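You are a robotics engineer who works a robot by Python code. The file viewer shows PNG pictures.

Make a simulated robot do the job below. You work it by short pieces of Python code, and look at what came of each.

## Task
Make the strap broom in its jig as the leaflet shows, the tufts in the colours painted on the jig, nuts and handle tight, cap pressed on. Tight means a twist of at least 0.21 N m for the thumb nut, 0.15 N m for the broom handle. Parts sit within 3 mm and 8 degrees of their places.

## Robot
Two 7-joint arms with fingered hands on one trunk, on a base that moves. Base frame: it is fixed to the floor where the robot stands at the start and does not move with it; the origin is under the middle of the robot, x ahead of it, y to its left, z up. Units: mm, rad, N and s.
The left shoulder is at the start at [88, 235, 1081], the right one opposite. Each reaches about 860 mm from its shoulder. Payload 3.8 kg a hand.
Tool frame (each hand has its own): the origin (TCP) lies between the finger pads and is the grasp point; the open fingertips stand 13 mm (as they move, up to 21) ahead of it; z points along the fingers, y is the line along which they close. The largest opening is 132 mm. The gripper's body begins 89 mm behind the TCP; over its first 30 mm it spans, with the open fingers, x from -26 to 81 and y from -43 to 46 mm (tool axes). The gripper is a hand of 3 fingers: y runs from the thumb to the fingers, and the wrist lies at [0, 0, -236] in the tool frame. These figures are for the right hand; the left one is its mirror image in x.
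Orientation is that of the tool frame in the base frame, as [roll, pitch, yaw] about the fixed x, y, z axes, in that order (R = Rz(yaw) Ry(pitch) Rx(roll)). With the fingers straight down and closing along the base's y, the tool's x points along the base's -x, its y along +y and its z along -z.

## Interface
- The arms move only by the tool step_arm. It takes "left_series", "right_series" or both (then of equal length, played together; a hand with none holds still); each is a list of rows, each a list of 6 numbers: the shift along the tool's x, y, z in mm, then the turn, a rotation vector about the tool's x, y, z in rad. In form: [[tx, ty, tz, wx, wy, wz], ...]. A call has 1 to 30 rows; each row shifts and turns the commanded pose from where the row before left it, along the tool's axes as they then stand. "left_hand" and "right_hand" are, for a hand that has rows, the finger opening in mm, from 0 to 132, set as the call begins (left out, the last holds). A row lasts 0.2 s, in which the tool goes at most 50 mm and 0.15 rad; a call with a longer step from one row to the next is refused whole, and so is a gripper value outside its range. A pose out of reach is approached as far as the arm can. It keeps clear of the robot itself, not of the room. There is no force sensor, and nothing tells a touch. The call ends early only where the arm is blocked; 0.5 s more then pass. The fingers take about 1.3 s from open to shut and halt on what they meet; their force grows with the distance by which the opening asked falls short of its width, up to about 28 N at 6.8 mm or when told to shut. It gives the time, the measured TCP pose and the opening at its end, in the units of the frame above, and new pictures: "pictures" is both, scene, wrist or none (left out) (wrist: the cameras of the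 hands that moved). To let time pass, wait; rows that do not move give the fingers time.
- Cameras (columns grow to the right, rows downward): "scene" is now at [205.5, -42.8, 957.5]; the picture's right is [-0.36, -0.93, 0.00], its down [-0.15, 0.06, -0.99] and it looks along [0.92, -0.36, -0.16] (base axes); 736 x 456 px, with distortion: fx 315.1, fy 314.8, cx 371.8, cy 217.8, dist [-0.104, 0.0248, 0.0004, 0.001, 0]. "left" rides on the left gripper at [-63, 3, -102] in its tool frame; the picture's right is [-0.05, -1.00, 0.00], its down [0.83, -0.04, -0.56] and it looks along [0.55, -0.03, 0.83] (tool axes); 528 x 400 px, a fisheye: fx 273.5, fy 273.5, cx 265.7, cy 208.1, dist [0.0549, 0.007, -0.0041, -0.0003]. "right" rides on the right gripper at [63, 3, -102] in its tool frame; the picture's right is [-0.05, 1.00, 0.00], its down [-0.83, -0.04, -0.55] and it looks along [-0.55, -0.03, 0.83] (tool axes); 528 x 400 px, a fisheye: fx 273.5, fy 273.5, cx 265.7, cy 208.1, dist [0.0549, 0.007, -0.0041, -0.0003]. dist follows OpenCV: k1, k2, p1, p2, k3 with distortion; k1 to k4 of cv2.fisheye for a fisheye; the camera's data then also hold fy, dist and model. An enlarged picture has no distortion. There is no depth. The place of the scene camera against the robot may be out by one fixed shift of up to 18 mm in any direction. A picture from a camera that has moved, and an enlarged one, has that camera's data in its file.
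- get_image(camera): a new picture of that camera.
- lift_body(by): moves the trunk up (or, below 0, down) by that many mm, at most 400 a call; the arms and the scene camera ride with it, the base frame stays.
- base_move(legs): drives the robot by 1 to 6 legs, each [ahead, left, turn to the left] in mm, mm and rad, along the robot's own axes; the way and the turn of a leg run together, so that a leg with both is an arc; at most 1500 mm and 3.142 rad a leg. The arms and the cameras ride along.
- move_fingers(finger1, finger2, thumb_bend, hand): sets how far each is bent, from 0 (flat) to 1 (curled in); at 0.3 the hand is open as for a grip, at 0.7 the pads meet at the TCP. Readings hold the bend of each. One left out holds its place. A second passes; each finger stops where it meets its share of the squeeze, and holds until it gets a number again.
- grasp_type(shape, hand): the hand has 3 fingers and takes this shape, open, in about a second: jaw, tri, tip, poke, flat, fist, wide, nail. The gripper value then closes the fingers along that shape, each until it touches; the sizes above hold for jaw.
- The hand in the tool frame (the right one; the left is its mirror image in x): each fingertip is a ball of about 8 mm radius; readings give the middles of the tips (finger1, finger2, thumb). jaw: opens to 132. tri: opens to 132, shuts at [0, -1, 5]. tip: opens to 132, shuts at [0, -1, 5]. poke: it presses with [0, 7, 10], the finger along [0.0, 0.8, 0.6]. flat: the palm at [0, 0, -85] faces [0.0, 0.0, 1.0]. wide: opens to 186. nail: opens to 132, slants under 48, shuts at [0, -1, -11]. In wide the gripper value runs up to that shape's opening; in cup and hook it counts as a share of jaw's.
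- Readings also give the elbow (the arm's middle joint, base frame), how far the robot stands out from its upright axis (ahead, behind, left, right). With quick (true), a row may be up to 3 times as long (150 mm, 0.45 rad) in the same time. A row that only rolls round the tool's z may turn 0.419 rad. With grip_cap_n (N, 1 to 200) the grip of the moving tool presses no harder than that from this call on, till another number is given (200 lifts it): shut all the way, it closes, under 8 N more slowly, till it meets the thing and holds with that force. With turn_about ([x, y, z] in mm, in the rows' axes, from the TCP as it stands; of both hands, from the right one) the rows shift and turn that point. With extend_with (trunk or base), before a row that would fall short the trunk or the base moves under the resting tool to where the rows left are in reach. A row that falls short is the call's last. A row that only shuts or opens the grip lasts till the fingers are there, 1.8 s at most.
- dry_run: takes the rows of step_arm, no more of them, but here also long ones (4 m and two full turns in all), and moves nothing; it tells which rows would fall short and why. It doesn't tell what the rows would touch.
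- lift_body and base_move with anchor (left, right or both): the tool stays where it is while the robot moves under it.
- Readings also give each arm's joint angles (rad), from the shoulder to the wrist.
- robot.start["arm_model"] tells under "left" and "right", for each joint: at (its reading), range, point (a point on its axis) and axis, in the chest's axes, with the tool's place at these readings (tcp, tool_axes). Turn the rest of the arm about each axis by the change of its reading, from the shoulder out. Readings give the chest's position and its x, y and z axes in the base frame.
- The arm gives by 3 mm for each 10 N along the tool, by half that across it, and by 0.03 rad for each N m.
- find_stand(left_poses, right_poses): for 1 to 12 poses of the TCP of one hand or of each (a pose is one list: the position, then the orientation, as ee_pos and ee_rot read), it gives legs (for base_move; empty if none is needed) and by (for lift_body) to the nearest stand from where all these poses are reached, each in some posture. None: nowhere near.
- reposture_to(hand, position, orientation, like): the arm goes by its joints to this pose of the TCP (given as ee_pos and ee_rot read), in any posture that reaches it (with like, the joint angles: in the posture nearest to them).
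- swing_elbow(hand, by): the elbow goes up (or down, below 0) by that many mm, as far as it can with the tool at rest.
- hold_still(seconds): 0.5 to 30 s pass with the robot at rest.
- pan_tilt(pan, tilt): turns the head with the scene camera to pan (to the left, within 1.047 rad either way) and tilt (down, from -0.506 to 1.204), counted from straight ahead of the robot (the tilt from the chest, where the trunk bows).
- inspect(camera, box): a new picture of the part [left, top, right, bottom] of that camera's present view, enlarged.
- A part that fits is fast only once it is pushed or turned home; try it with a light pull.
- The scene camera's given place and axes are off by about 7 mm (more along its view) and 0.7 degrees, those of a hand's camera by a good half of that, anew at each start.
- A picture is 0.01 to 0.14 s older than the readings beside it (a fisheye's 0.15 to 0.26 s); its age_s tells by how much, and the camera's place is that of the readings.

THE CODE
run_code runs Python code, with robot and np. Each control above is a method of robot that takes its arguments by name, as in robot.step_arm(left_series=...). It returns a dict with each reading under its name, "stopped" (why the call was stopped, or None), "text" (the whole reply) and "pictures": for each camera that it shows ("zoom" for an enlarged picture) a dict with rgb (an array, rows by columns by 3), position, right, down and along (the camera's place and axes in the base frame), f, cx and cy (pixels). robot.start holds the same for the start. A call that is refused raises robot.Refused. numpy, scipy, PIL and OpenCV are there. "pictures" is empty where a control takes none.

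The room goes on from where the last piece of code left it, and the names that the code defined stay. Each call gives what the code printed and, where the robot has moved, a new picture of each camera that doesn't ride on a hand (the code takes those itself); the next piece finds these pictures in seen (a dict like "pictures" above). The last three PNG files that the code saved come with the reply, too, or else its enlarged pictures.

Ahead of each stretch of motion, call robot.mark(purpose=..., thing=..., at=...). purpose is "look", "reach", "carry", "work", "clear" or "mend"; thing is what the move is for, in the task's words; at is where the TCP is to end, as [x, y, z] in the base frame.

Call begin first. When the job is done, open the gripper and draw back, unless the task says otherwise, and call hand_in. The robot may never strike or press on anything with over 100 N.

Request:
begin()

```text
The code runs in /workdir/runs/start0.
t: 0.0
left_ee_pos: [505.1, 41.3, 986.7]
left_ee_rot: [-3.141, -0.001, 3.141]
left_opening: 131.8
left_shape: jaw
left_bend: [0.3, 0.3, 0.3]
left_fingertips: [[-12.0, 74.4, 5.0], [11.6, 74.7, 5.3], [0.3, -74.8, 4.1]]
left_joint angles: [1.97, 0.703, -0.873, 1.564, -1.543, 1.99, -0.267]
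left_elbow: [400.8, 294.9, 1102.3]
right_ee_pos: [331.6, -288.4, 1042.2]
right_ee_rot: [3.141, 0.001, -3.141]
right_opening: 132.1
right_shape: jaw
right_bend: [0.3, 0.3, 0.3]
right_fingertips: [[11.5, 74.4, 5.3], [-11.8, 74.1, 5.2], [0.2, -75.8, 3.1]]
right_joint angles: [0.709, 2.304, 0.201, 2.18, -0.757, 1.499, 2.342]
right_elbow: [101.2, -482.9, 1280.2]
trunk travel left (down, up): [-375.0, 107.0]
robot x, y, heading: [1.0, -2.3, 0.0]
stands out: [593.0, 280.0, 367.0, 561.0]
chest position: [42.1, 0.7, 1073.5]
chest axes: [[0.8929, 0.0, -0.4503], [0.0, 1.0, 0.0], [0.4503, 0.0, 0.8929]]
head pan, tilt: [-0.368, 0.159]
at 0 s; pictures: scene
```

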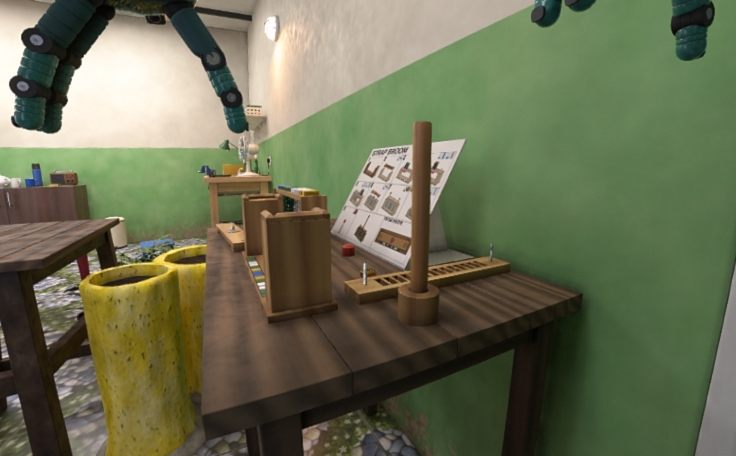

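```python
import json
def show(d,ind=0):
    for k,v in d.items():
        if isinstance(v,dict):
            print(' '*ind+k+':'); show(v,ind+2)
        elif isinstance(v,np.ndarray) and v.size>30: print(' '*ind+k,v.shape)
        else: print(' '*ind+k,v)
show(robot.start)
from PIL import Image
for c in ['left','right']:
    r=robot.get_image(camera=c)
    p=r['pictures'][c]
    Image.fromarray(p['rgb']).save(c+'.png')
    show(p)
r=robot.inspect(camera='scene',box=[320,130,480,280])
Image.fromarray(r['pictures']['zoom']['rgb']).save('z.png')
show(r['pictures'])
```

```text
stopped None
text t: 0.0
left_ee_pos: [505.1, 41.3, 986.7]
left_ee_rot: [-3.141, -0.001, 3.141]
left_opening: 131.8
left_shape: jaw
left_bend: [0.3, 0.3, 0.3]
left_fingertips: [[-12.0, 74.4, 5.0], [11.6, 74.7, 5.3], [0.3, -74.8, 4.1]]
left_joint angles: [1.97, 0.703, -0.873, 1.564, -1.543, 1.99, -0.267]
left_elbow: [400.8, 294.9, 1102.3]
right_ee_pos: [331.6, -288.4, 1042.2]
right_ee_rot: [3.141, 0.001, -3.141]
right_opening: 132.1
right_shape: jaw
right_bend: [0.3, 0.3, 0.3]
right_fingertips: [[11.5, 74.4, 5.3], [-11.8, 74.1, 5.2], [0.2, -75.8, 3.1]]
right_joint angles: [0.709, 2.304, 0.201, 2.18, -0.757, 1.499, 2.342]
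right_elbow: [101.2, -482.9, 1280.2]
trunk travel left (down, up): [-375.0, 107.0]
robot x, y, heading: [1.0, -2.3, 0.0]
stands out: [593.0, 280.0, 367.0, 561.0]
chest position: [42.1, 0.7, 1073.5]
chest axes: [[0.8929, 0.0, -0.4503], [0.0, 1.0, 0.0], [0.4503, 0.0, 0.8929]]
head pan, tilt: [-0.368, 0.159]
t 0.0
left_ee_pos [505.1, 41.3, 986.7]
left_ee_rot [-3.141, -0.001, 3.141]
left_opening 131.8
left_shape jaw
left_bend [0.3, 0.3, 0.3]
left_fingertips [[-12.0, 74.4, 5.0], [11.6, 74.7, 5.3], [0.3, -74.8, 4.1]]
left_joint angles [1.97, 0.703, -0.873, 1.564, -1.543, 1.99, -0.267]
left_elbow [400.8, 294.9, 1102.3]
right_ee_pos [331.6, -288.4, 1042.2]
right_ee_rot [3.141, 0.001, -3.141]
right_opening 132.1
right_shape jaw
right_bend [0.3, 0.3, 0.3]
right_fingertips [[11.5, 74.4, 5.3], [-11.8, 74.1, 5.2], [0.2, -75.8, 3.1]]
right_joint angles [0.709, 2.304, 0.201, 2.18, -0.757, 1.499, 2.342]
right_elbow [101.2, -482.9, 1280.2]
trunk travel left (down, up) [-375.0, 107.0]
robot x, y, heading [1.0, -2.3, 0.0]
stands out [593.0, 280.0, 367.0, 561.0]
chest position [42.1, 0.7, 1073.5]
chest axes [[0.8929, 0.0, -0.4503], [0.0, 1.0, 0.0], [0.4503, 0.0, 0.8929]]
head pan, tilt [-0.368, 0.159]
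pictures:
  scene:
    position [205.5 -42.8 957.5]
    right [-0.3606 -0.9327  0.    ]
    down [-0.1483  0.0573 -0.9873]
    along [ 0.9208 -0.3561 -0.159 ]
    f 315.1
    cx 371.8
    cy 217.8
    fy 314.8
    dist [-0.104   0.0248  0.0004  0.001   0.    ]
    model radial
    age_s 0.021
    rgb (456, 736, 3)
  right:
    position [ 268.2 -286.7 1145.1]
    right [ 0.0508  0.9987 -0.0017]
    down [ 0.8287 -0.0412  0.5582]
    along [ 0.5573 -0.0297 -0.8298]
    f 273.5
    cx 265.7
    cy 208.1
    fy 273.5
    dist [ 0.0549  0.007  -0.0041 -0.0003]
    model fisheye
    age_s 0.215
    rgb (400, 528, 3)
  left:
    position [ 569.4   44.5 1088.5]
    right [ 5.220e-02 -9.986e-01 -1.000e-04]
    down [-0.8306 -0.0436  0.5553]
    along [-0.5545 -0.029  -0.8317]
    f 273.5
    cx 265.7
    cy 208.1
    fy 273.5
    dist [ 0.0549  0.007  -0.0041 -0.0003]
    model fisheye
    age_s 0.191
    rgb (400, 528, 3)
arm_model:
  left:
    at [1.97083, 0.70267, -0.87336, 1.56434, -1.54339, 1.9895, -0.26634]
    range [[-1.15192, 2.96706], [-0.40143, 2.56563], [-2.56563, 2.56563], [0.03491, 2.51327], [-2.86234, 2.86234], [-2.00713, 2.00713], [-3.00197, 3.00197]]
    point [[20.0, 173.9, 0.0], [38.8, 234.5, 27.1], [120.8, 260.5, 71.4], [312.8, 295.0, 188.6], [340.9, 219.2, 247.0], [347.4, 40.8, 342.4], [372.2, 40.8, 293.3]]
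    axis [[0.0, -0.9553, -0.2955], [-0.3894, -0.2722, 0.8799], [-0.8474, -0.2685, -0.4581], [0.5303, -0.3848, -0.7555], [-0.0321, 0.8813, -0.4715], [0.8614, 0.2637, 0.4342], [-0.4501, 0.0001, 0.893]]
    slides [False, False, False, False, False, False, False]
    tcp [453.8, 40.8, 131.3]
    tool_axes [[-0.893, -0.0005, -0.4501], [-0.0004, 1.0, -0.0003], [0.4501, -0.0001, -0.893]]
  right:
    at [0.70913, 2.30401, 0.20036, 2.17992, -0.75835, 1.49976, 2.34241]
    range [[-1.15192, 2.96706], [-0.40143, 2.56563], [-2.56563, 2.56563], [0.03491, 2.51327], [-2.86234, 2.86234], [-2.00713, 2.00713], [-3.00197, 3.00197]]
    point [[20.0, -173.9, 0.0], [33.3, -241.5, 4.7], [6.8, -316.2, 60.1], [-36.3, -481.5, 210.5], [31.4, -428.8, 261.2], [167.0, -288.0, 313.7], [191.8, -288.0, 264.7]]
    axis [[0.0, -0.9553, 0.2955], [-0.7589, -0.1924, -0.6221], [-0.2733, -0.7729, 0.5726], [-0.7303, 0.5542, 0.3995], [0.6699, 0.6956, 0.2596], [-0.6223, 0.7168, -0.3146], [0.4514, 0.0003, -0.8923]]
    slides [False, False, False, False, False, False, False]
    tcp [273.7, -288.0, 102.8]
    tool_axes [[-0.8923, 0.0, -0.4514], [-0.0001, 1.0, 0.0003], [0.4514, 0.0003, -0.8923]]
position [ 569.4   44.5 1088.5]
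right [ 5.220e-02 -9.986e-01 -1.000e-04]
down [-0.8306 -0.0436  0.5553]
along [-0.5545 -0.029  -0.8317]
f 273.5
cx 265.7
cy 208.1
fy 273.5
dist [ 0.0549  0.007  -0.0041 -0.0003]
model fisheye
age_s 0.191
rgb (400, 528, 3)
position [ 268.2 -286.7 1145.1]
right [ 0.0508  0.9987 -0.0017]
down [ 0.8287 -0.0412  0.5582]
along [ 0.5573 -0.0297 -0.8298]
f 273.5
cx 265.7
cy 208.1
fy 273.5
dist [ 0.0549  0.007  -0.0041 -0.0003]
model fisheye
age_s 0.215
rgb (400, 528, 3)
zoom:
  position [205.5 -42.8 957.5]
  right [-0.3606 -0.9327  0.    ]
  down [-0.1483  0.0573 -0.9873]
  along [ 0.9208 -0.3561 -0.159 ]
  f 936.6
  cx 281.9
  cy 266.5
  age_s 0.021
  rgb (454, 736, 3)
at 0 s; pictures: left.png, right.png, z.png
```

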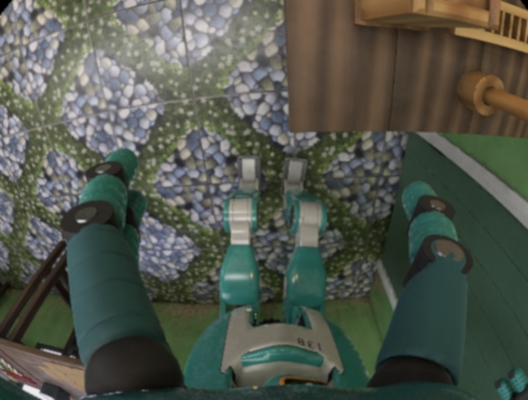

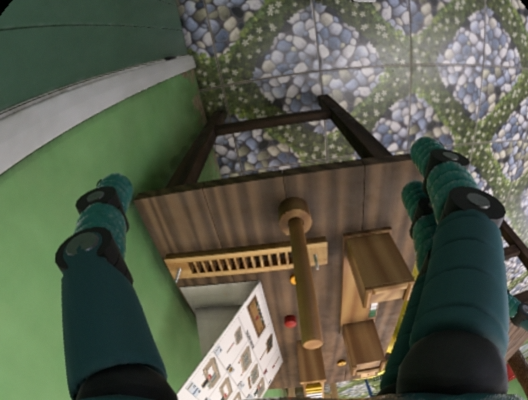

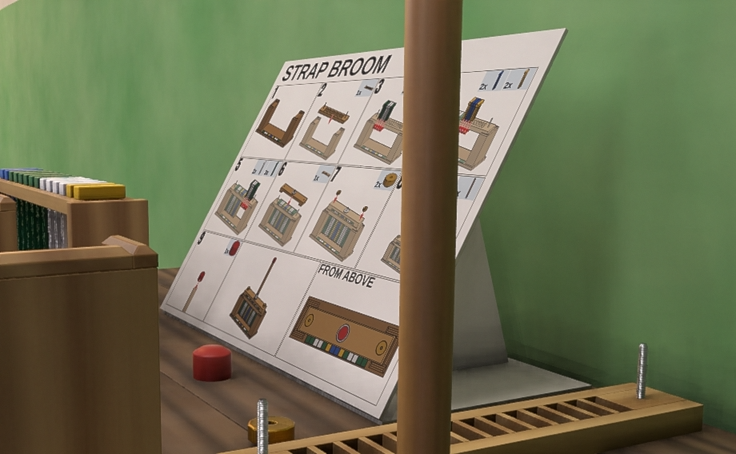

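```python
import cv2
from scipy.spatial.transform import Rotation as Rot
np.set_printoptions(precision=2,suppress=True)
def ray(p,u,v):
    K=np.array([[p['f'],0,p['cx']],[0,p.get('fy',p['f']),p['cy']],[0,0,1]],float)
    pt=np.array([[[u,v]]],float)
    m=p.get('model')
    if m=='fisheye': x,y=cv2.fisheye.undistortPoints(pt,K,np.array(p['dist'],float))[0,0]
    elif m=='radial': x,y=cv2.undistortPointsIter(pt,K,np.array(p['dist'],float),None,None,(3,100,1e-9))[0,0]
    else: x,y=(u-p['cx'])/p['f'],(v-p['cy'])/p['f']
    d=np.array(p['right'])*x+np.array(p['down'])*y+np.array(p['along'])
    return np.array(p['position'],float),d/np.linalg.norm(d)
def onz(p,u,v,z):
    o,d=ray(p,u,v); return o+d*(z-o[2])/d[2]
def proj(p,X):
    X=np.atleast_2d(np.array(X,float))-np.array(p['position'])
    c=X@np.array([p['right'],p['down'],p['along']]).T
    K=np.array([[p['f'],0,p['cx']],[0,p.get('fy',p['f']),p['cy']],[0,0,1]],float)
    m=p.get('model')
    if m=='fisheye': return cv2.fisheye.projectPoints(c[None],np.zeros(3),np.zeros(3),K,np.array(p['dist'],float))[0][0]
    if m=='radial': return cv2.projectPoints(c,np.zeros(3),np.zeros(3),K,np.array(p['dist'],float))[0][:,0]
    return np.c_[c[:,0]/c[:,2]*p['f']+p['cx'],c[:,1]/c[:,2]*p['f']+p['cy']]
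def tri(obs):
    A=np.zeros((3,3));b=np.zeros(3);rs=[]
    for p,u,v in obs:
        o,d=ray(p,u,v);M=np.eye(3)-np.outer(d,d);A+=M;b+=M@o;rs.append((o,M))
    X=np.linalg.solve(A,b)
    return X,[round(float(np.linalg.norm(M@(X-o))),1) for o,M in rs]
def save(p,name,s=1):
    im=Image.fromarray(p['rgb'] if isinstance(p,dict) else p)
    if s!=1: im=im.resize((int(im.width*s),int(im.height*s)),Image.LANCZOS)
    im.save(name+'.png')
def zoom(cam,box,name=None,s=1):
    p=robot.inspect(camera=cam,box=[int(b) for b in box])['pictures']['zoom']
    if name: save(p,name,s)
    return p
def pic(cam,name=None,s=1):
    p=robot.get_image(camera=cam)['pictures'][cam]
    if name: save(p,name,s)
    return p
S0=robot.start['pictures']['scene'];L0=robot.start['pictures']['left'];R0=robot.start['pictures']['right']
print(tri([(S0,202,416),(L0,289,131)]))
print(tri([(S0,582,294),(R0,134,197)]))
print(tri([(S0,422,123),(R0,313,345)]))
z1=zoom('scene',[0,150,300,456],'z1')
z2=zoom('scene',[190,150,370,330],'z2')
z3=zoom('scene',[330,135,470,275],'z3')
```

```text
(array([463.55,  11.05, 751.05]), [1.8, 1.8])
(array([ 503.42, -530.65,  756.32]), [9.7, 9.7])
(array([ 546.87, -245.35, 1006.42]), [6.8, 6.8])
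at 0 s; pictures: z1.png, z2.png, z3.png
```

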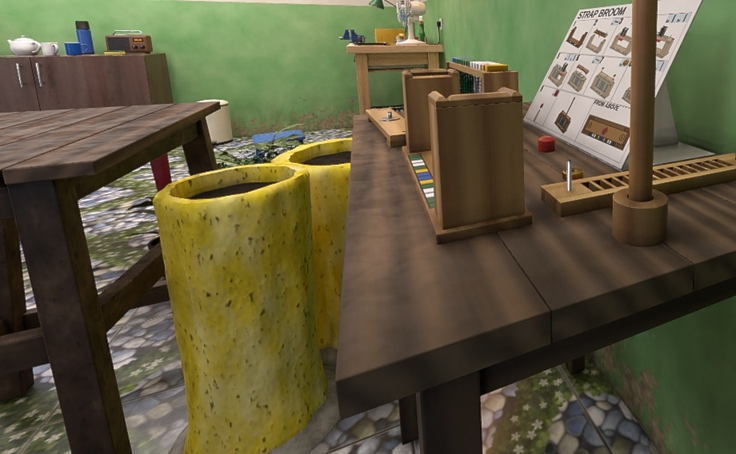

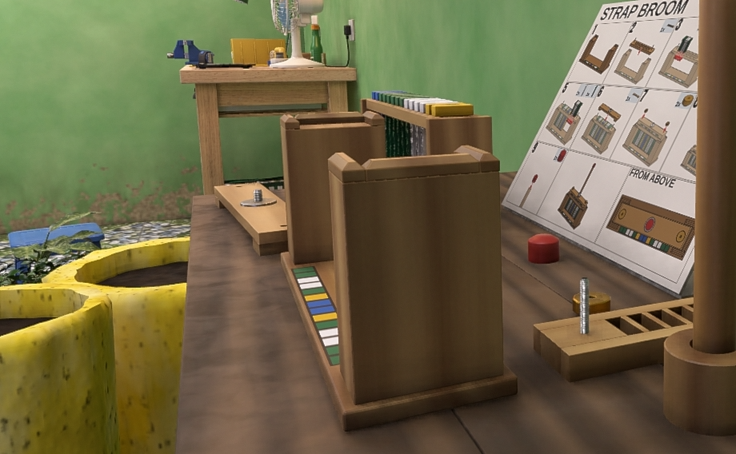

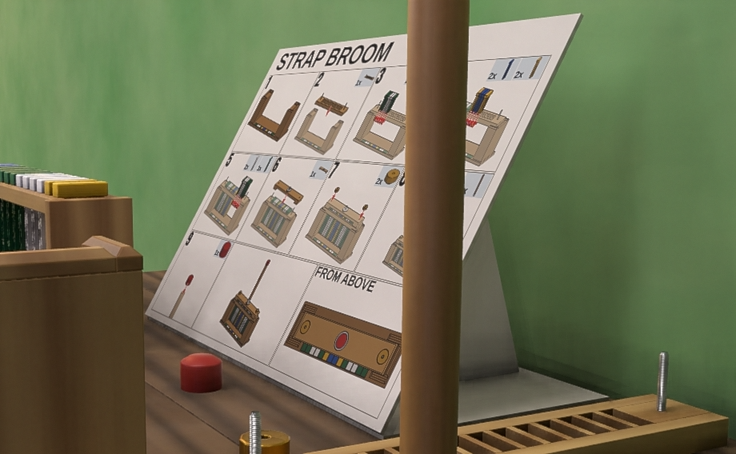

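```python
for n,uv in dict(nearL=(202,416),nearR=(582,294),farL=(207,228)).items(): print(n,onz(S0,*uv,751))
for n,uv in dict(jig1=(342,415),jig2=(517,378),jig3=(281,255)).items(): print(n,onz(z2,*uv,759))
print('cap',onz(z2,543,258,751),'nut',onz(z2,590,310,751),'stand',onz(z2,715,415,751),'plate',onz(z2,565,380,751),'top',onz(z2,260,255,751))
print('other table',[onz(z1,*uv,751) for uv in [(3,172),(97,162),(220,103)]])
print('other table legs',[onz(z1,*uv,0) for uv in [(15,400),(110,454)]])
print('sack1 base',[onz(z1,*uv,0) for uv in [(185,445),(325,400),(260,454)]])
print('sack2 base',[onz(z1,*uv,0) for uv in [(325,350),(345,348)]])
for z in [500,550,600,650]:
  print('sack top',z,[onz(z1,*uv,z) for uv in [(155,197),(308,175),(225,203),(275,160)]])
```

```text
nearL [463.12  12.82 751.  ]
nearR [ 523.11 -543.97  751.  ]
farL [1400.63  117.17  751.  ]
jig1 [619.67 -51.31 759.  ]
jig2 [ 631.01 -153.06  759.  ]
jig3 [984.51 -11.51 759.  ]
cap [ 909.71 -254.12  751.  ] nut [ 750.15 -244.79  751.  ] stand [ 559.68 -250.02  751.  ] plate [ 634.4  -184.95  751.  ] top [1023.57    9.56  751.  ]
other table [array([1085.26,  550.47,  751.  ]), array([1101.02,  452.66,  751.  ]), array([1758.3 ,  518.26,  751.  ])]
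other table legs [array([1642.93,  999.63,    0.  ]), array([1360.56,  668.19,    0.  ])]
sack1 base [array([1325.19,  517.5 ,    0.  ]), array([1346.77,  233.6 ,    0.  ]), array([1235.68,  345.18,   -0.  ])]
sack2 base [array([1550.07,  268.53,    0.  ]), array([1537.28,  212.56,    0.  ])]
sack top 500 [array([1689.46,  671.23,  500.  ]), array([1750.39,  309.66,  500.  ]), array([1565.17,  467.87,  500.  ]), array([1986.14,  461.59,  500.  ])]
sack top 550 [array([1527.28,  593.2 ,  550.  ]), array([1581.55,  271.14,  550.  ]), array([1416.57,  412.06,  550.  ]), array([1791.53,  406.46,  550.  ])]
sack top 600 [array([1365.1 ,  515.16,  600.  ]), array([1412.71,  232.62,  600.  ]), array([1267.97,  356.25,  600.  ]), array([1596.93,  351.34,  600.  ])]
sack top 650 [array([1202.92,  437.12,  650.  ]), array([1243.87,  194.1 ,  650.  ]), array([1119.38,  300.44,  650.  ]), array([1402.32,  296.21,  650.  ])]
at 0 s; pictures: none, as the robot has not moved
```

```python
robot.mark(purpose='look',thing='free floor in front of the work table',at=[505,41,987])
r=robot.pan_tilt(pan=0.75,tilt=0.45)
S1=r['pictures']['scene']
print(r['text'])
```

```text
t: 1.8
left_ee_pos: [505.1, 41.3, 986.7]
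left_ee_rot: [-3.141, -0.001, 3.141]
left_opening: 131.8
left_shape: jaw
left_bend: [0.3, 0.3, 0.3]
left_fingertips: [[-12.0, 74.4, 5.0], [11.6, 74.7, 5.3], [0.3, -74.8, 4.1]]
left_joint angles: [1.97, 0.703, -0.873, 1.564, -1.543, 1.99, -0.267]
left_elbow: [400.8, 294.9, 1102.3]
right_ee_pos: [331.6, -288.4, 1042.2]
right_ee_rot: [3.141, 0.001, -3.141]
right_opening: 132.1
right_shape: jaw
right_bend: [0.3, 0.3, 0.3]
right_fingertips: [[11.5, 74.4, 5.3], [-11.8, 74.1, 5.2], [0.2, -75.8, 3.1]]
right_joint angles: [0.709, 2.304, 0.201, 2.18, -0.757, 1.499, 2.342]
right_elbow: [101.2, -482.9, 1280.2]
trunk travel left (down, up): [-375.0, 107.0]
robot x, y, heading: [1.0, -2.3, 0.0]
stands out: [593.0, 280.0, 367.0, 561.0]
chest position: [42.1, 0.7, 1073.5]
chest axes: [[0.8929, 0.0, -0.4503], [0.0, 1.0, 0.0], [0.4503, 0.0, 0.8929]]
head pan, tilt: [0.752, 0.449]
at 2 s; pictures: scene
```

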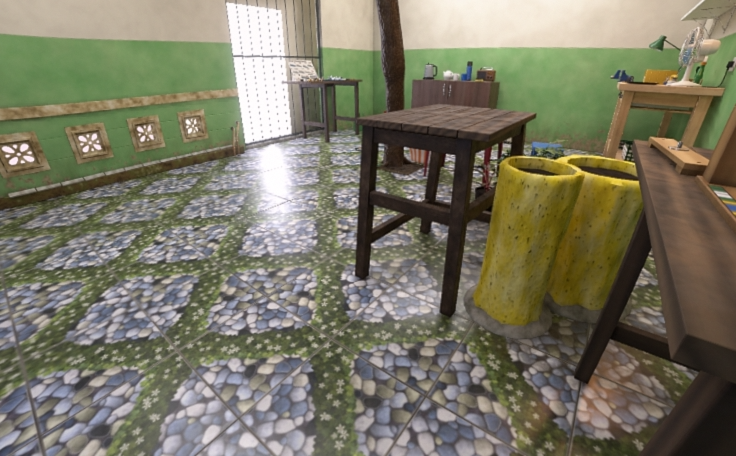

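```python
print({k:S1[k] for k in ['position','right','down','along']})
for n,uv in dict(leg1=(447,316),leg2=(361,278),leg3=(425,234),sackL=(465,305),sackF=(505,337),sackR=(550,325),sack2=(590,322),wleg=(581,381)).items(): print(n,onz(S1,*uv,0))
print(tri([(S1,476,134),(z1,97,162)]),tri([(S1,536,114),(z1,220,103)]))
print(tri([(S1,634,141),(S0,207,228)]))
print([onz(S1,*uv,751) for uv in [(634,141),(686,335)]])
print([onz(S1,*uv,820) for uv in [(358,119),(476,134)]])
```

```text
{'position': array([179.2,  78.9, 923.3]), 'right': array([ 0.68, -0.73,  0.  ]), 'down': array([-0.32, -0.3 , -0.9 ]), 'along': array([ 0.66,  0.62, -0.43])}
leg1 [1107.04  521.2     0.  ]
leg2 [1051.53  966.63   -0.  ]
leg3 [1633.91  994.27    0.  ]
sackL [1218.29  498.48    0.  ]
sackF [1156.18  291.4     0.  ]
sackR [1340.01  175.71    0.  ]
sack2 [1469.13   49.57    0.  ]
wleg [1135.26   11.87    0.  ]
(array([1625.45,  744.98,  635.75]), [6.1, 6.1]) (array([1858.17,  554.41,  737.96]), [0.3, 0.3])
(array([1398.3 ,  116.14,  748.32]), [3.1, 3.1])
[array([1358.88,  114.2 ,  751.  ]), array([453.29,  12.73, 751.  ])]
[array([686.62, 595.88, 820.  ]), array([709.23, 323.81, 820.  ])]
at 2 s; pictures: none, as the robot has not moved
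```

```python
print([onz(L0,*uv,0) for uv in [(249,157),(295,157),(238,175)]])
def leg_to(cur,goal):
    x,y,h=cur; dx,dy=goal[0]-x,goal[1]-y; th=goal[2]-h
    d=np.array([np.cos(h)*dx+np.sin(h)*dy,-np.sin(h)*dx+np.cos(h)*dy])
    if abs(th)<1e-6: return [d[0],d[1],0]
    V=np.array([[np.sin(th),-(1-np.cos(th))],[1-np.cos(th),np.sin(th)]])/th
    v=np.linalg.solve(V,d); return [float(v[0]),float(v[1]),float(th)]
robot.mark(purpose='reach',thing='stand in front of the jig',at=[870,-125,1090])
r=robot.lift_body(by=105)
print(r['text'])
```

```text
[array([103.53,  92.  ,   0.  ]), array([ 114.38, -105.53,    0.  ]), array([ 14.36, 139.09,   0.  ])]
t: 3.6
left_ee_pos: [505.3, 40.6, 1088.8]
left_ee_rot: [3.139, -0.005, 3.141]
left_opening: 131.8
left_shape: jaw
left_bend: [0.3, 0.3, 0.3]
left_fingertips: [[-12.0, 74.4, 5.0], [11.6, 74.7, 5.3], [0.3, -74.8, 4.1]]
left_joint angles: [1.763, 0.595, -1.08, 1.278, -1.497, 1.824, -0.497]
left_elbow: [342.3, 278.2, 1252.2]
right_ee_pos: [334.7, -287.2, 1146.4]
right_ee_rot: [3.14, -0.005, 3.141]
right_opening: 132.1
right_shape: jaw
right_bend: [0.3, 0.3, 0.3]
right_fingertips: [[11.5, 74.4, 5.3], [-11.8, 74.1, 5.2], [0.2, -75.8, 3.1]]
right_joint angles: [-0.01, 2.569, 0.312, 1.979, -0.614, 1.269, 2.061]
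right_elbow: [70.0, -408.9, 1449.0]
trunk travel left (down, up): [-480.0, 2.0]
robot x, y, heading: [1.1, -2.3, 0.0]
stands out: [594.0, 280.0, 351.0, 485.0]
chest position: [-15.7, -0.3, 1182.8]
chest axes: [[0.9915, 0.0, -0.1298], [-0.0001, 1.0, -0.0001], [0.1298, 0.0001, 0.9915]]
head pan, tilt: [0.752, 0.449]
at 4 s; pictures: scene
```

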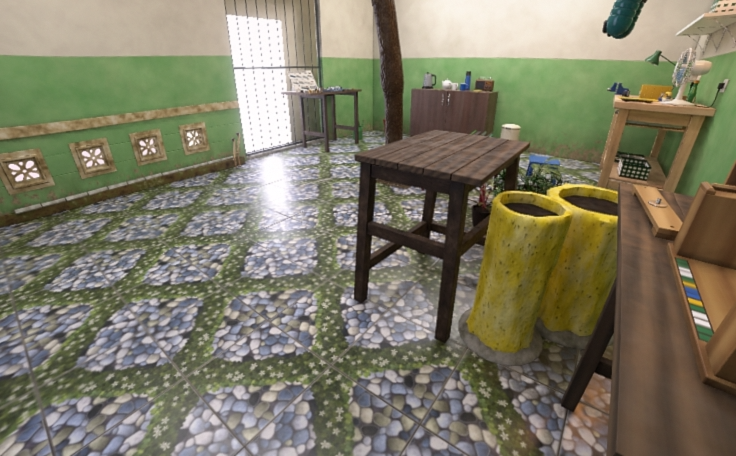

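```python
from scipy.optimize import least_squares
AM=robot.start['arm_model']
def chest(r): return np.array(r['chest position'],float),np.array(r['chest axes'],float).T
def fk(side,q,ch):
    m=AM[side]; R=np.eye(3);t=np.zeros(3);pts=[]
    for i in range(7):
        a=np.array(m['axis'][i]);a=a/np.linalg.norm(a);p=np.array(m['point'][i])
        pts.append(R@p+t)
        Ri=Rot.from_rotvec(a*(q[i]-m['at'][i])).as_matrix()
        t=R@(p-Ri@p)+t;R=R@Ri
    P=R@np.array(m['tcp'])+t;Rt=R@np.array(m['tool_axes']).T
    c,C=ch
    return c+C@P,C@Rt,[c+C@p for p in pts]
for s in ['left','right']:
    P,Rt,pts=fk(s,r[s+'_joint angles'],chest(r));print(P,Rt.round(2),pts[3],pts[1])
def Rdown(yaw): # yaw=0: tool x -> -X, y->+Y
    return Rot.from_euler('z',yaw).as_matrix()@np.diag([-1.,1,-1])
def ik(side,P,R,ch,q0=None,n=8,margin=0.05,allsol=False):
    rg=np.array(AM[side]['range']);lo=rg[:,0]+margin;hi=rg[:,1]-margin
    rng=np.random.default_rng(0);sols=[]
    for k in range(n):
        qq=np.clip(q0,lo+1e-3,hi-1e-3) if (k==0 and q0 is not None) else rng.uniform(lo,hi)
        def f(q):
            p,Rt,_=fk(side,q,ch); return np.r_[(p-P)/100,Rot.from_matrix(Rt@R.T).as_rotvec()*3,0.003*(q-qq)]
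        s=least_squares(f,qq,bounds=(lo,hi),max_nfev=40)
        e=np.linalg.norm(s.fun[:6])
        if e<0.02:
            sols.append(s.x)
            if not allsol: return s.x
    return sols if allsol else None
CH=chest(r)
S2=r.get('pictures',{}).get('scene') or seen['scene']
print({k:S2[k] for k in ['position','right','down','along']})
import time;t0=time.time()
for x in [350,420,500]:
  for z in [780,920,1200]:
    print(x,z,[ (yw,ik('right',np.array([x,-30,z]),Rdown(yw),CH,n=3) is not None) for yw in [-1.57,0,1.57,3.14]])
print(time.time()-t0)
```

```text
[ 505.81   40.68 1089.99] [[-1.  0. -0.]
 [ 0.  1.  0.]
 [ 0.  0. -1.]] [ 343.77  279.29 1250.94] [  26.99  235.4  1200.61]
[ 333.22 -287.88 1146.6 ] [[-1.    0.   -0.01]
 [ 0.    1.    0.  ]
 [ 0.01  0.   -1.  ]] [  69.82 -410.31 1449.6 ] [   3.96 -243.26 1180.25]
{'position': array([ 193.7,   79.1, 1061.6]), 'right': array([ 0.68, -0.73, -0.  ]), 'down': array([-0.32, -0.3 , -0.9 ]), 'along': array([ 0.66,  0.62, -0.43])}
350 780 [(-1.57, True), (0, True), (1.57, True), (3.14, True)]
350 920 [(-1.57, True), (0, True), (1.57, True), (3.14, True)]
350 1200 [(-1.57, False), (0, True), (1.57, True), (3.14, True)]
420 780 [(-1.57, True), (0, True), (1.57, True), (3.14, True)]
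420 920 [(-1.57, True), (0, True), (1.57, True), (3.14, True)]
420 1200 [(-1.57, False), (0, True), (1.57, True), (3.14, True)]
500 780 [(-1.57, True), (0, True), (1.57, True), (3.14, True)]
500 920 [(-1.57, True), (0, True), (1.57, True), (3.14, True)]
500 1200 [(-1.57, True), (0, True), (1.57, True), (3.14, True)]
1.9053833484649658
at 4 s; pictures: none, as the robot has not moved
```

```python
leg=leg_to((1.1,-2.3,0),(774,379,-1.46));print(leg)
r=robot.base_move(legs=[leg])
print(r['stopped'],r['robot x, y, heading'],r['left_ee_pos'],r['right_ee_pos'])
robot.mark(purpose='look',thing='jig, leaflet and parts',at=r['left_ee_pos'])
r=robot.pan_tilt(pan=0.0,tilt=0.62)
S3=r['pictures']['scene'];print(r['text']);print({k:S3[k] for k in ['position','right','down','along']})
L3=pic('left','left',1.5);R3=pic('right','right',1.5)
```

```text
[352.11915104347077, 875.2501297617745, -1.46]
None [764.6, 351.4, -1.494] [841.9, -149.4, 1092.5] [501.7, -0.1, 1147.8]
t: 13.0
left_ee_pos: [842.3, -148.6, 1092.1]
left_ee_rot: [3.14, 0.001, 1.648]
left_opening: 131.8
left_shape: jaw
left_bend: [0.3, 0.3, 0.3]
left_fingertips: [[-12.0, 74.4, 5.0], [11.6, 74.7, 5.3], [0.3, -74.8, 4.1]]
left_joint angles: [1.766, 0.595, -1.079, 1.278, -1.499, 1.824, -0.496]
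left_elbow: [1064.3, 33.2, 1254.0]
right_ee_pos: [500.7, 0.5, 1148.1]
right_ee_rot: [3.14, 0.001, 1.647]
right_opening: 132.1
right_shape: jaw
right_bend: [0.3, 0.3, 0.3]
right_fingertips: [[11.5, 74.4, 5.3], [-11.8, 74.1, 5.2], [0.2, -75.8, 3.1]]
right_joint angles: [-0.002, 2.566, 0.309, 1.983, -0.618, 1.271, 2.063]
right_elbow: [358.6, 253.9, 1448.6]
trunk travel left (down, up): [-480.0, 1.0]
robot x, y, heading: [764.8, 351.3, -1.494]
stands out: [593.0, 280.0, 351.0, 487.0]
chest position: [762.2, 368.9, 1183.8]
chest axes: [[0.0759, -0.9888, -0.1282], [0.9971, 0.0765, 0.0], [0.0098, -0.1278, 0.9917]]
head pan, tilt: [0.002, 0.618]
{'position': array([ 780.2,  135.6, 1043. ]), 'right': array([-1.  , -0.08,  0.  ]), 'down': array([-0.05,  0.58, -0.82]), 'along': array([ 0.06, -0.81, -0.58])}
at 13 s; pictures: scene, left.png, right.png
```

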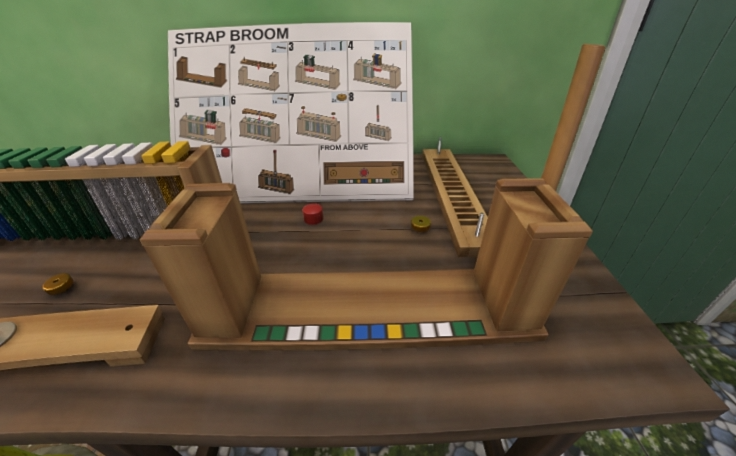

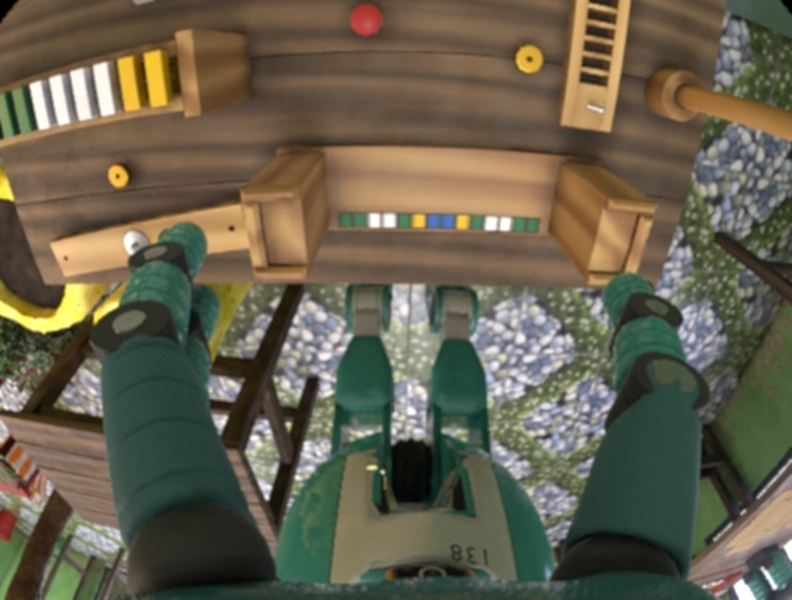

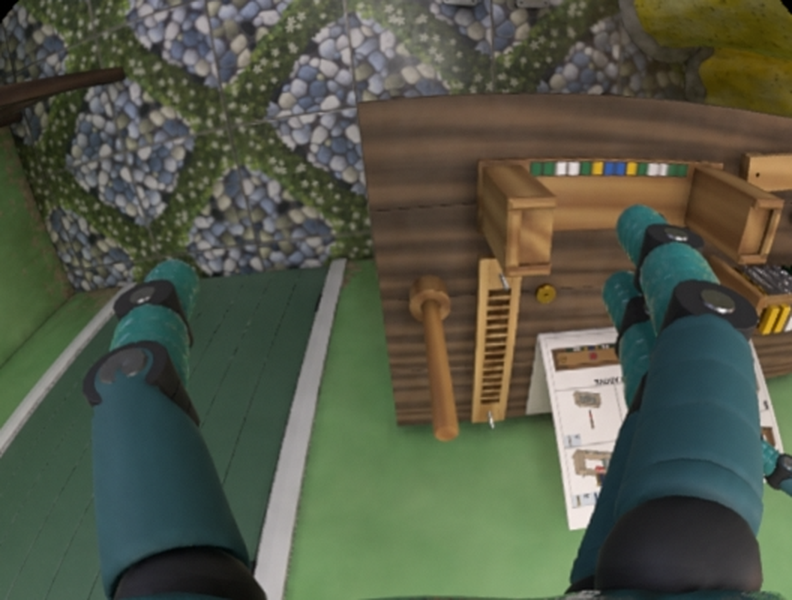

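```python
zA=zoom('scene',[165,20,295,100],'z1',1.5)
zB=zoom('scene',[285,25,415,105],'z2',1.5)
zC=zoom('scene',[165,85,295,165],'z3',1.5)
```

```text
at 13 s; pictures: z1.png, z2.png, z3.png
```

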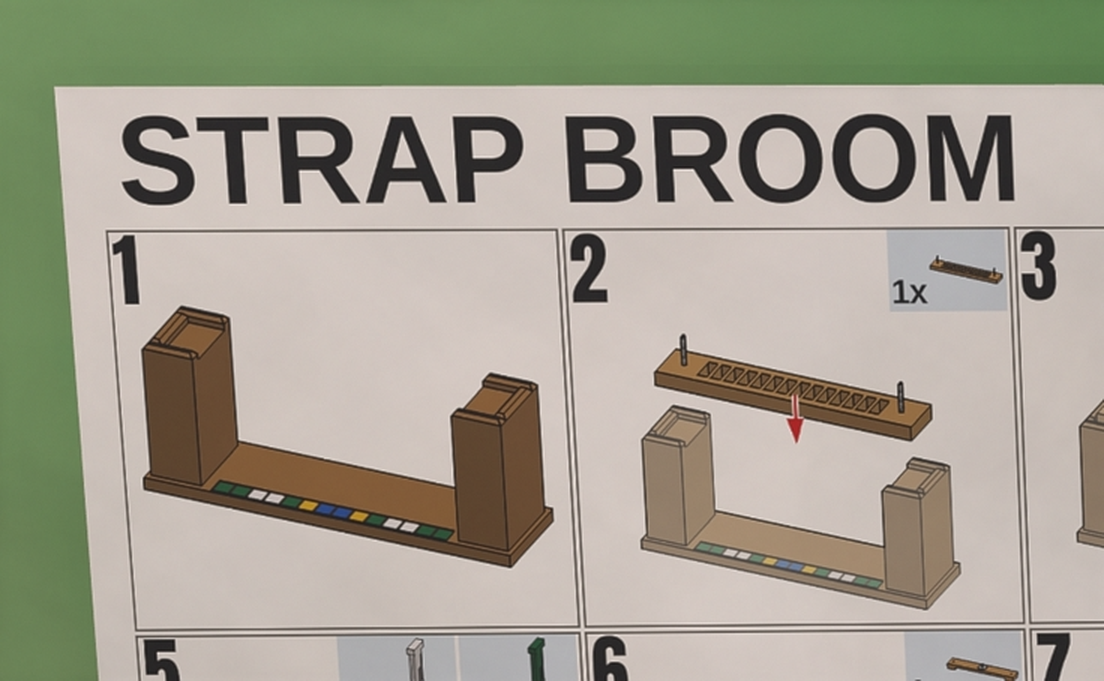

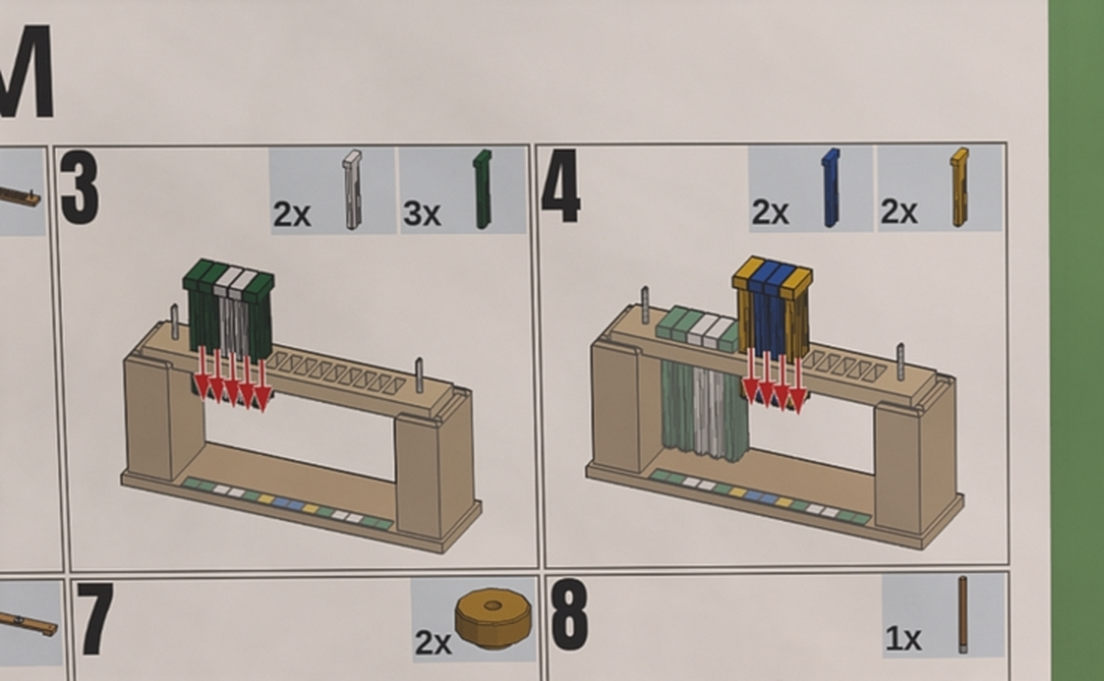

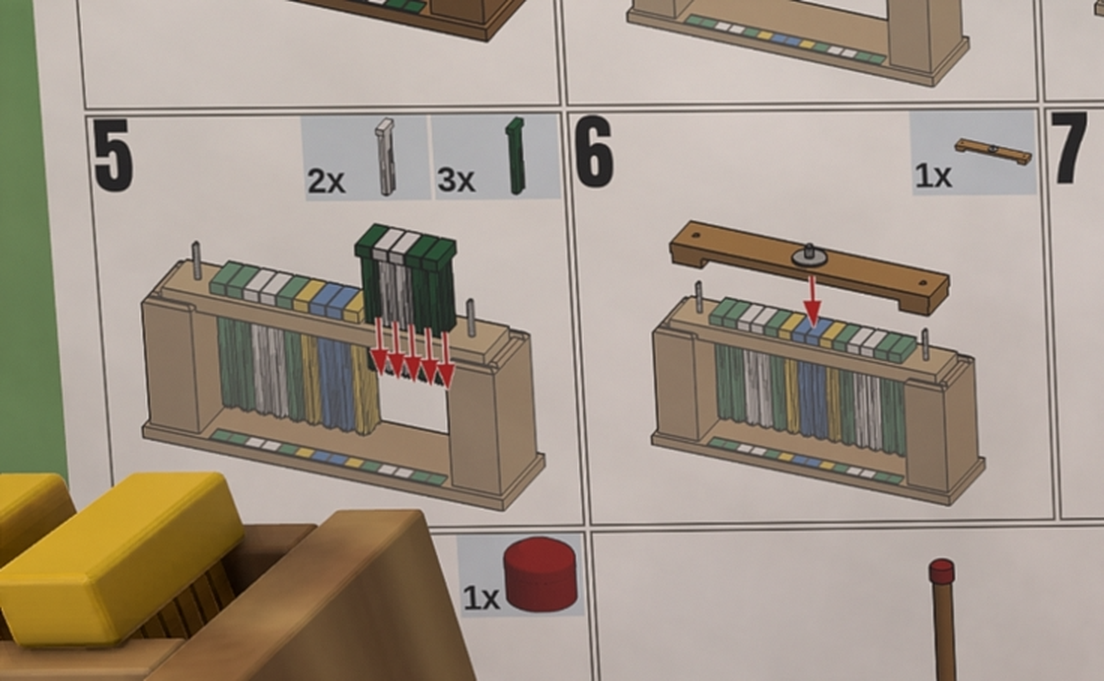

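```python
zD=zoom('scene',[285,80,415,160],'z1',1.5)
zE=zoom('scene',[210,130,415,205],'z2',1.5)
zF=zoom('scene',[240,280,500,360],'z3',1.5)
```

```text
at 13 s; pictures: z1.png, z2.png, z3.png
```

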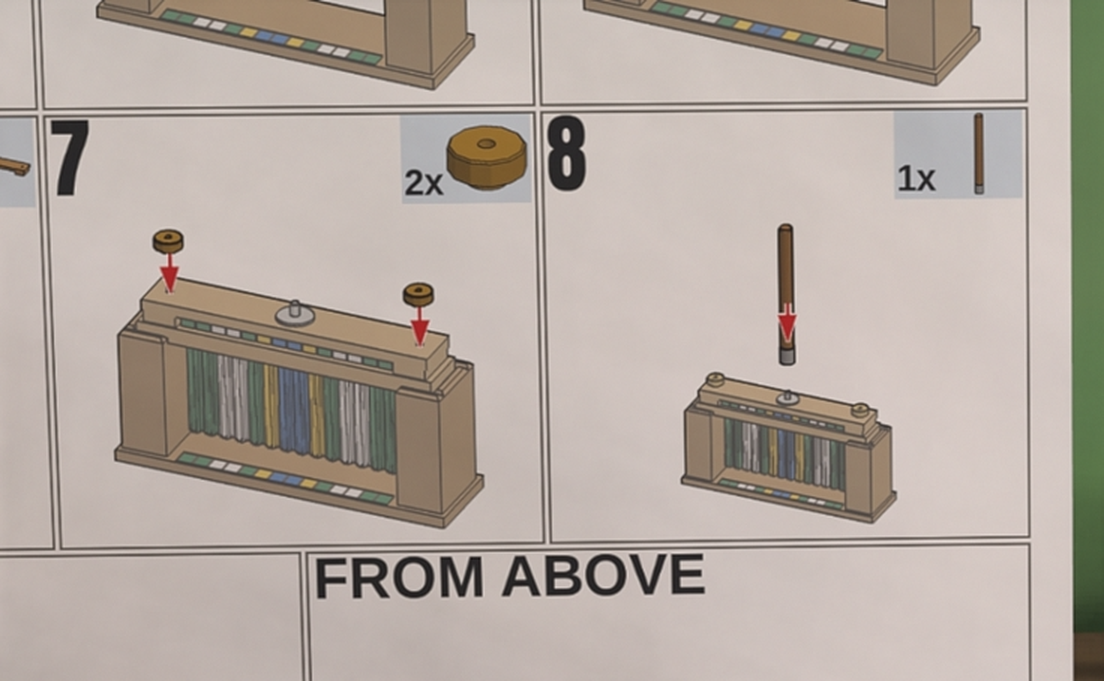

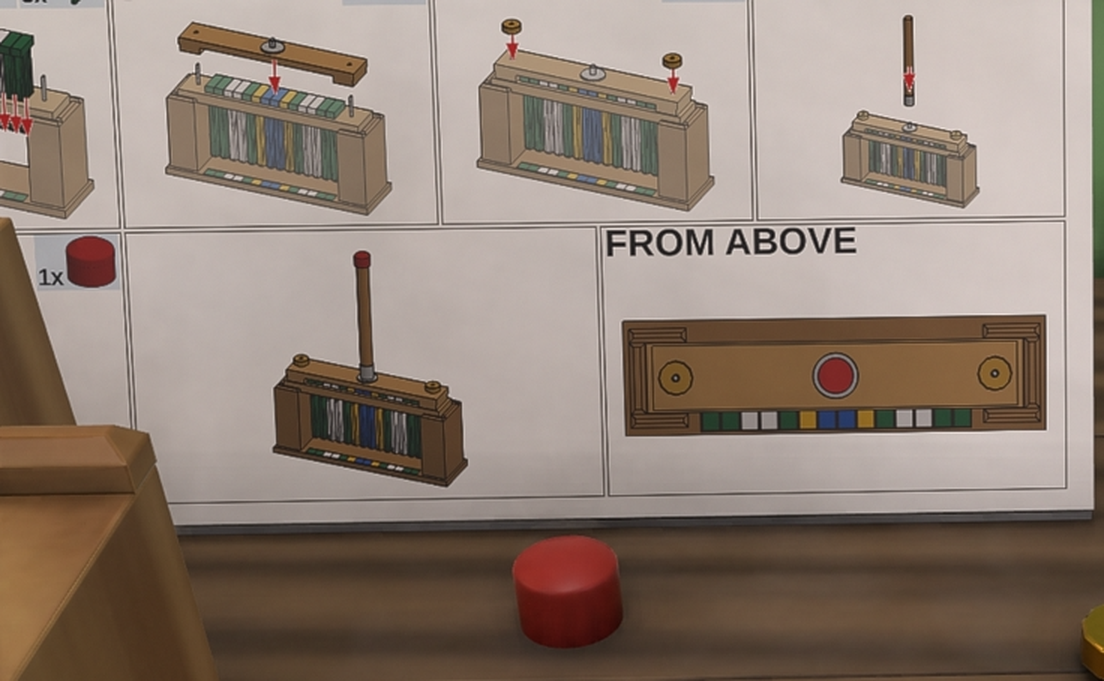

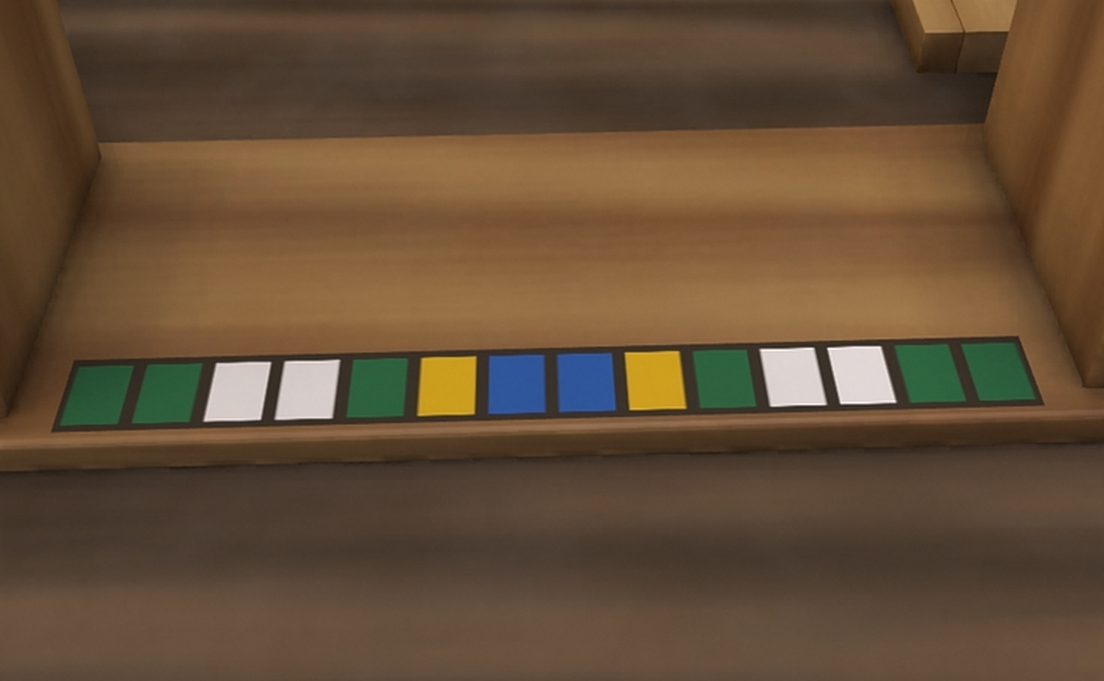

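```python
zJL=zoom('scene',[125,170,265,260],'z1',1.5)
zJR=zoom('scene',[470,165,610,255],'z2',1.5)
zP=zoom('scene',[380,130,560,262],'z3',1.5)
for z in [zJL,zP]: print({k:v for k,v in z.items() if k!='rgb'},z['rgb'].shape)
```

```text
{'position': array([ 780.2,  135.6, 1043. ]), 'right': array([-1.  , -0.08,  0.  ]), 'down': array([-0.05,  0.58, -0.82]), 'along': array([ 0.06, -0.81, -0.58]), 'f': 1487.5, 'cx': 1246.5, 'cy': 241.9, 'age_s': 0.036} (454, 736, 3)
{'position': array([ 780.2,  135.6, 1043. ]), 'right': array([-1.  , -0.08,  0.  ]), 'down': array([-0.05,  0.58, -0.82]), 'along': array([ 0.06, -0.81, -0.58]), 'f': 1039.9, 'cx': 30.3, 'cy': 303.0, 'age_s': 0.036} (454, 736, 3)
at 13 s; pictures: z1.png, z2.png, z3.png
```

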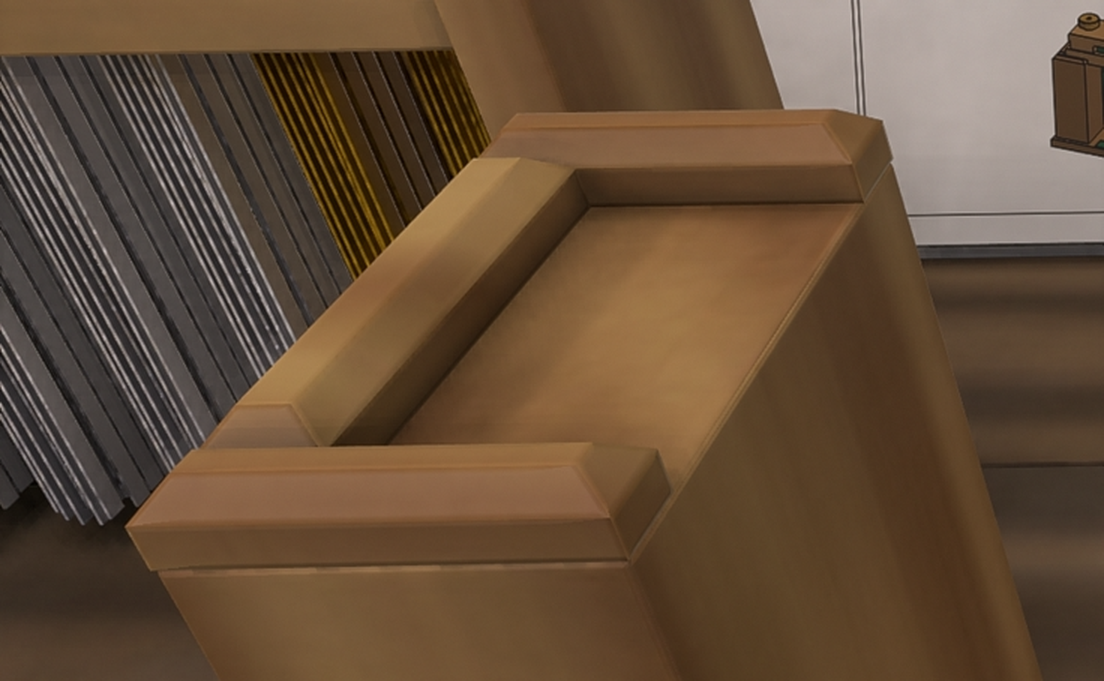

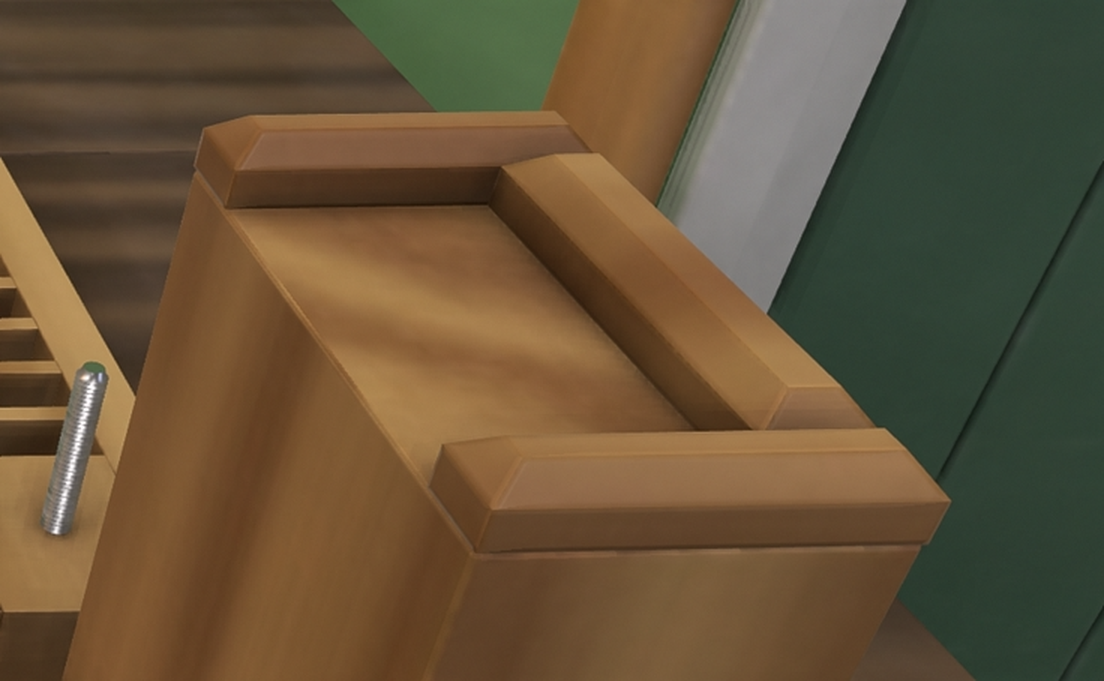

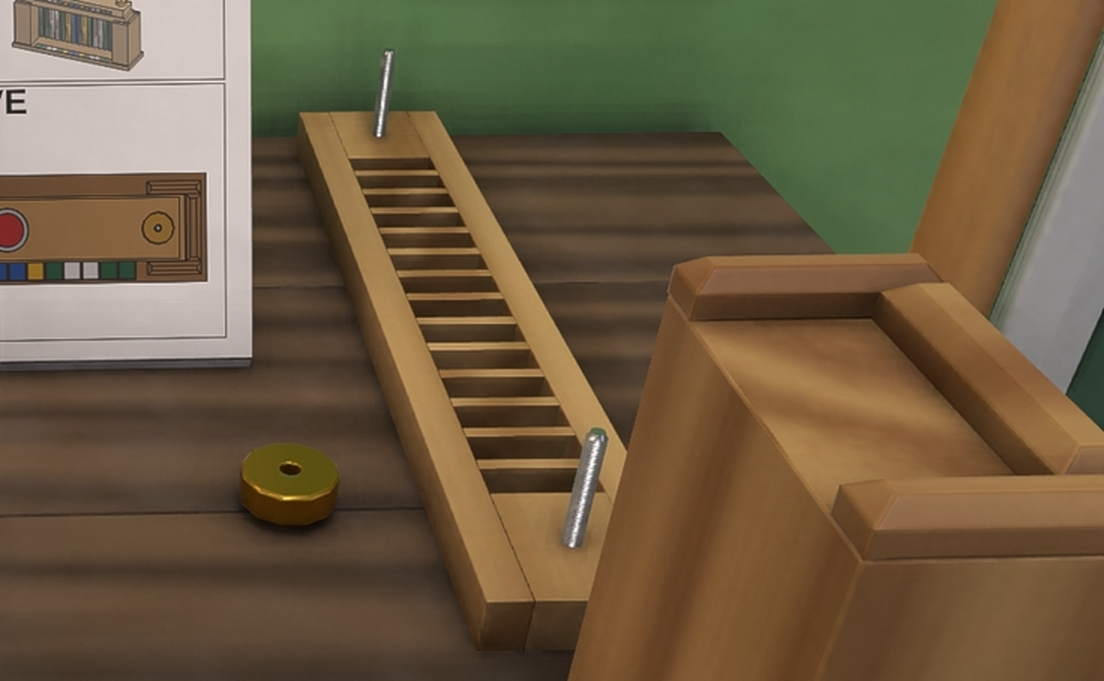

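```python
lJL=zoom('left',[140,90,260,195],'z1',1.5)
lJR=zoom('left',[340,90,460,195],'z2',1.5)
rP=zoom('right',[260,160,400,300],'z3',1.5)
for z in [lJL,rP]: print({k:v for k,v in z.items() if k!='rgb'},z['rgb'].shape)
```

```text
{'position': array([ 851.3, -210.3, 1194.1]), 'right': array([-0.99, -0.13, -0.  ]), 'down': array([-0.11,  0.83,  0.55]), 'along': array([-0.07,  0.55, -0.83]), 'f': 1064.2, 'cx': 550.0, 'cy': 548.1, 'age_s': 0.206} (528, 528, 3)
{'position': array([ 499.9,   61.6, 1249.5]), 'right': array([1.  , 0.02, 0.  ]), 'down': array([ 0.02, -0.83,  0.56]), 'along': array([ 0.01, -0.55, -0.83]), 'f': 931.9, 'cx': 19.7, 'cy': 178.7, 'age_s': 0.23} (528, 528, 3)
at 13 s; pictures: z1.png, z2.png, z3.png
```

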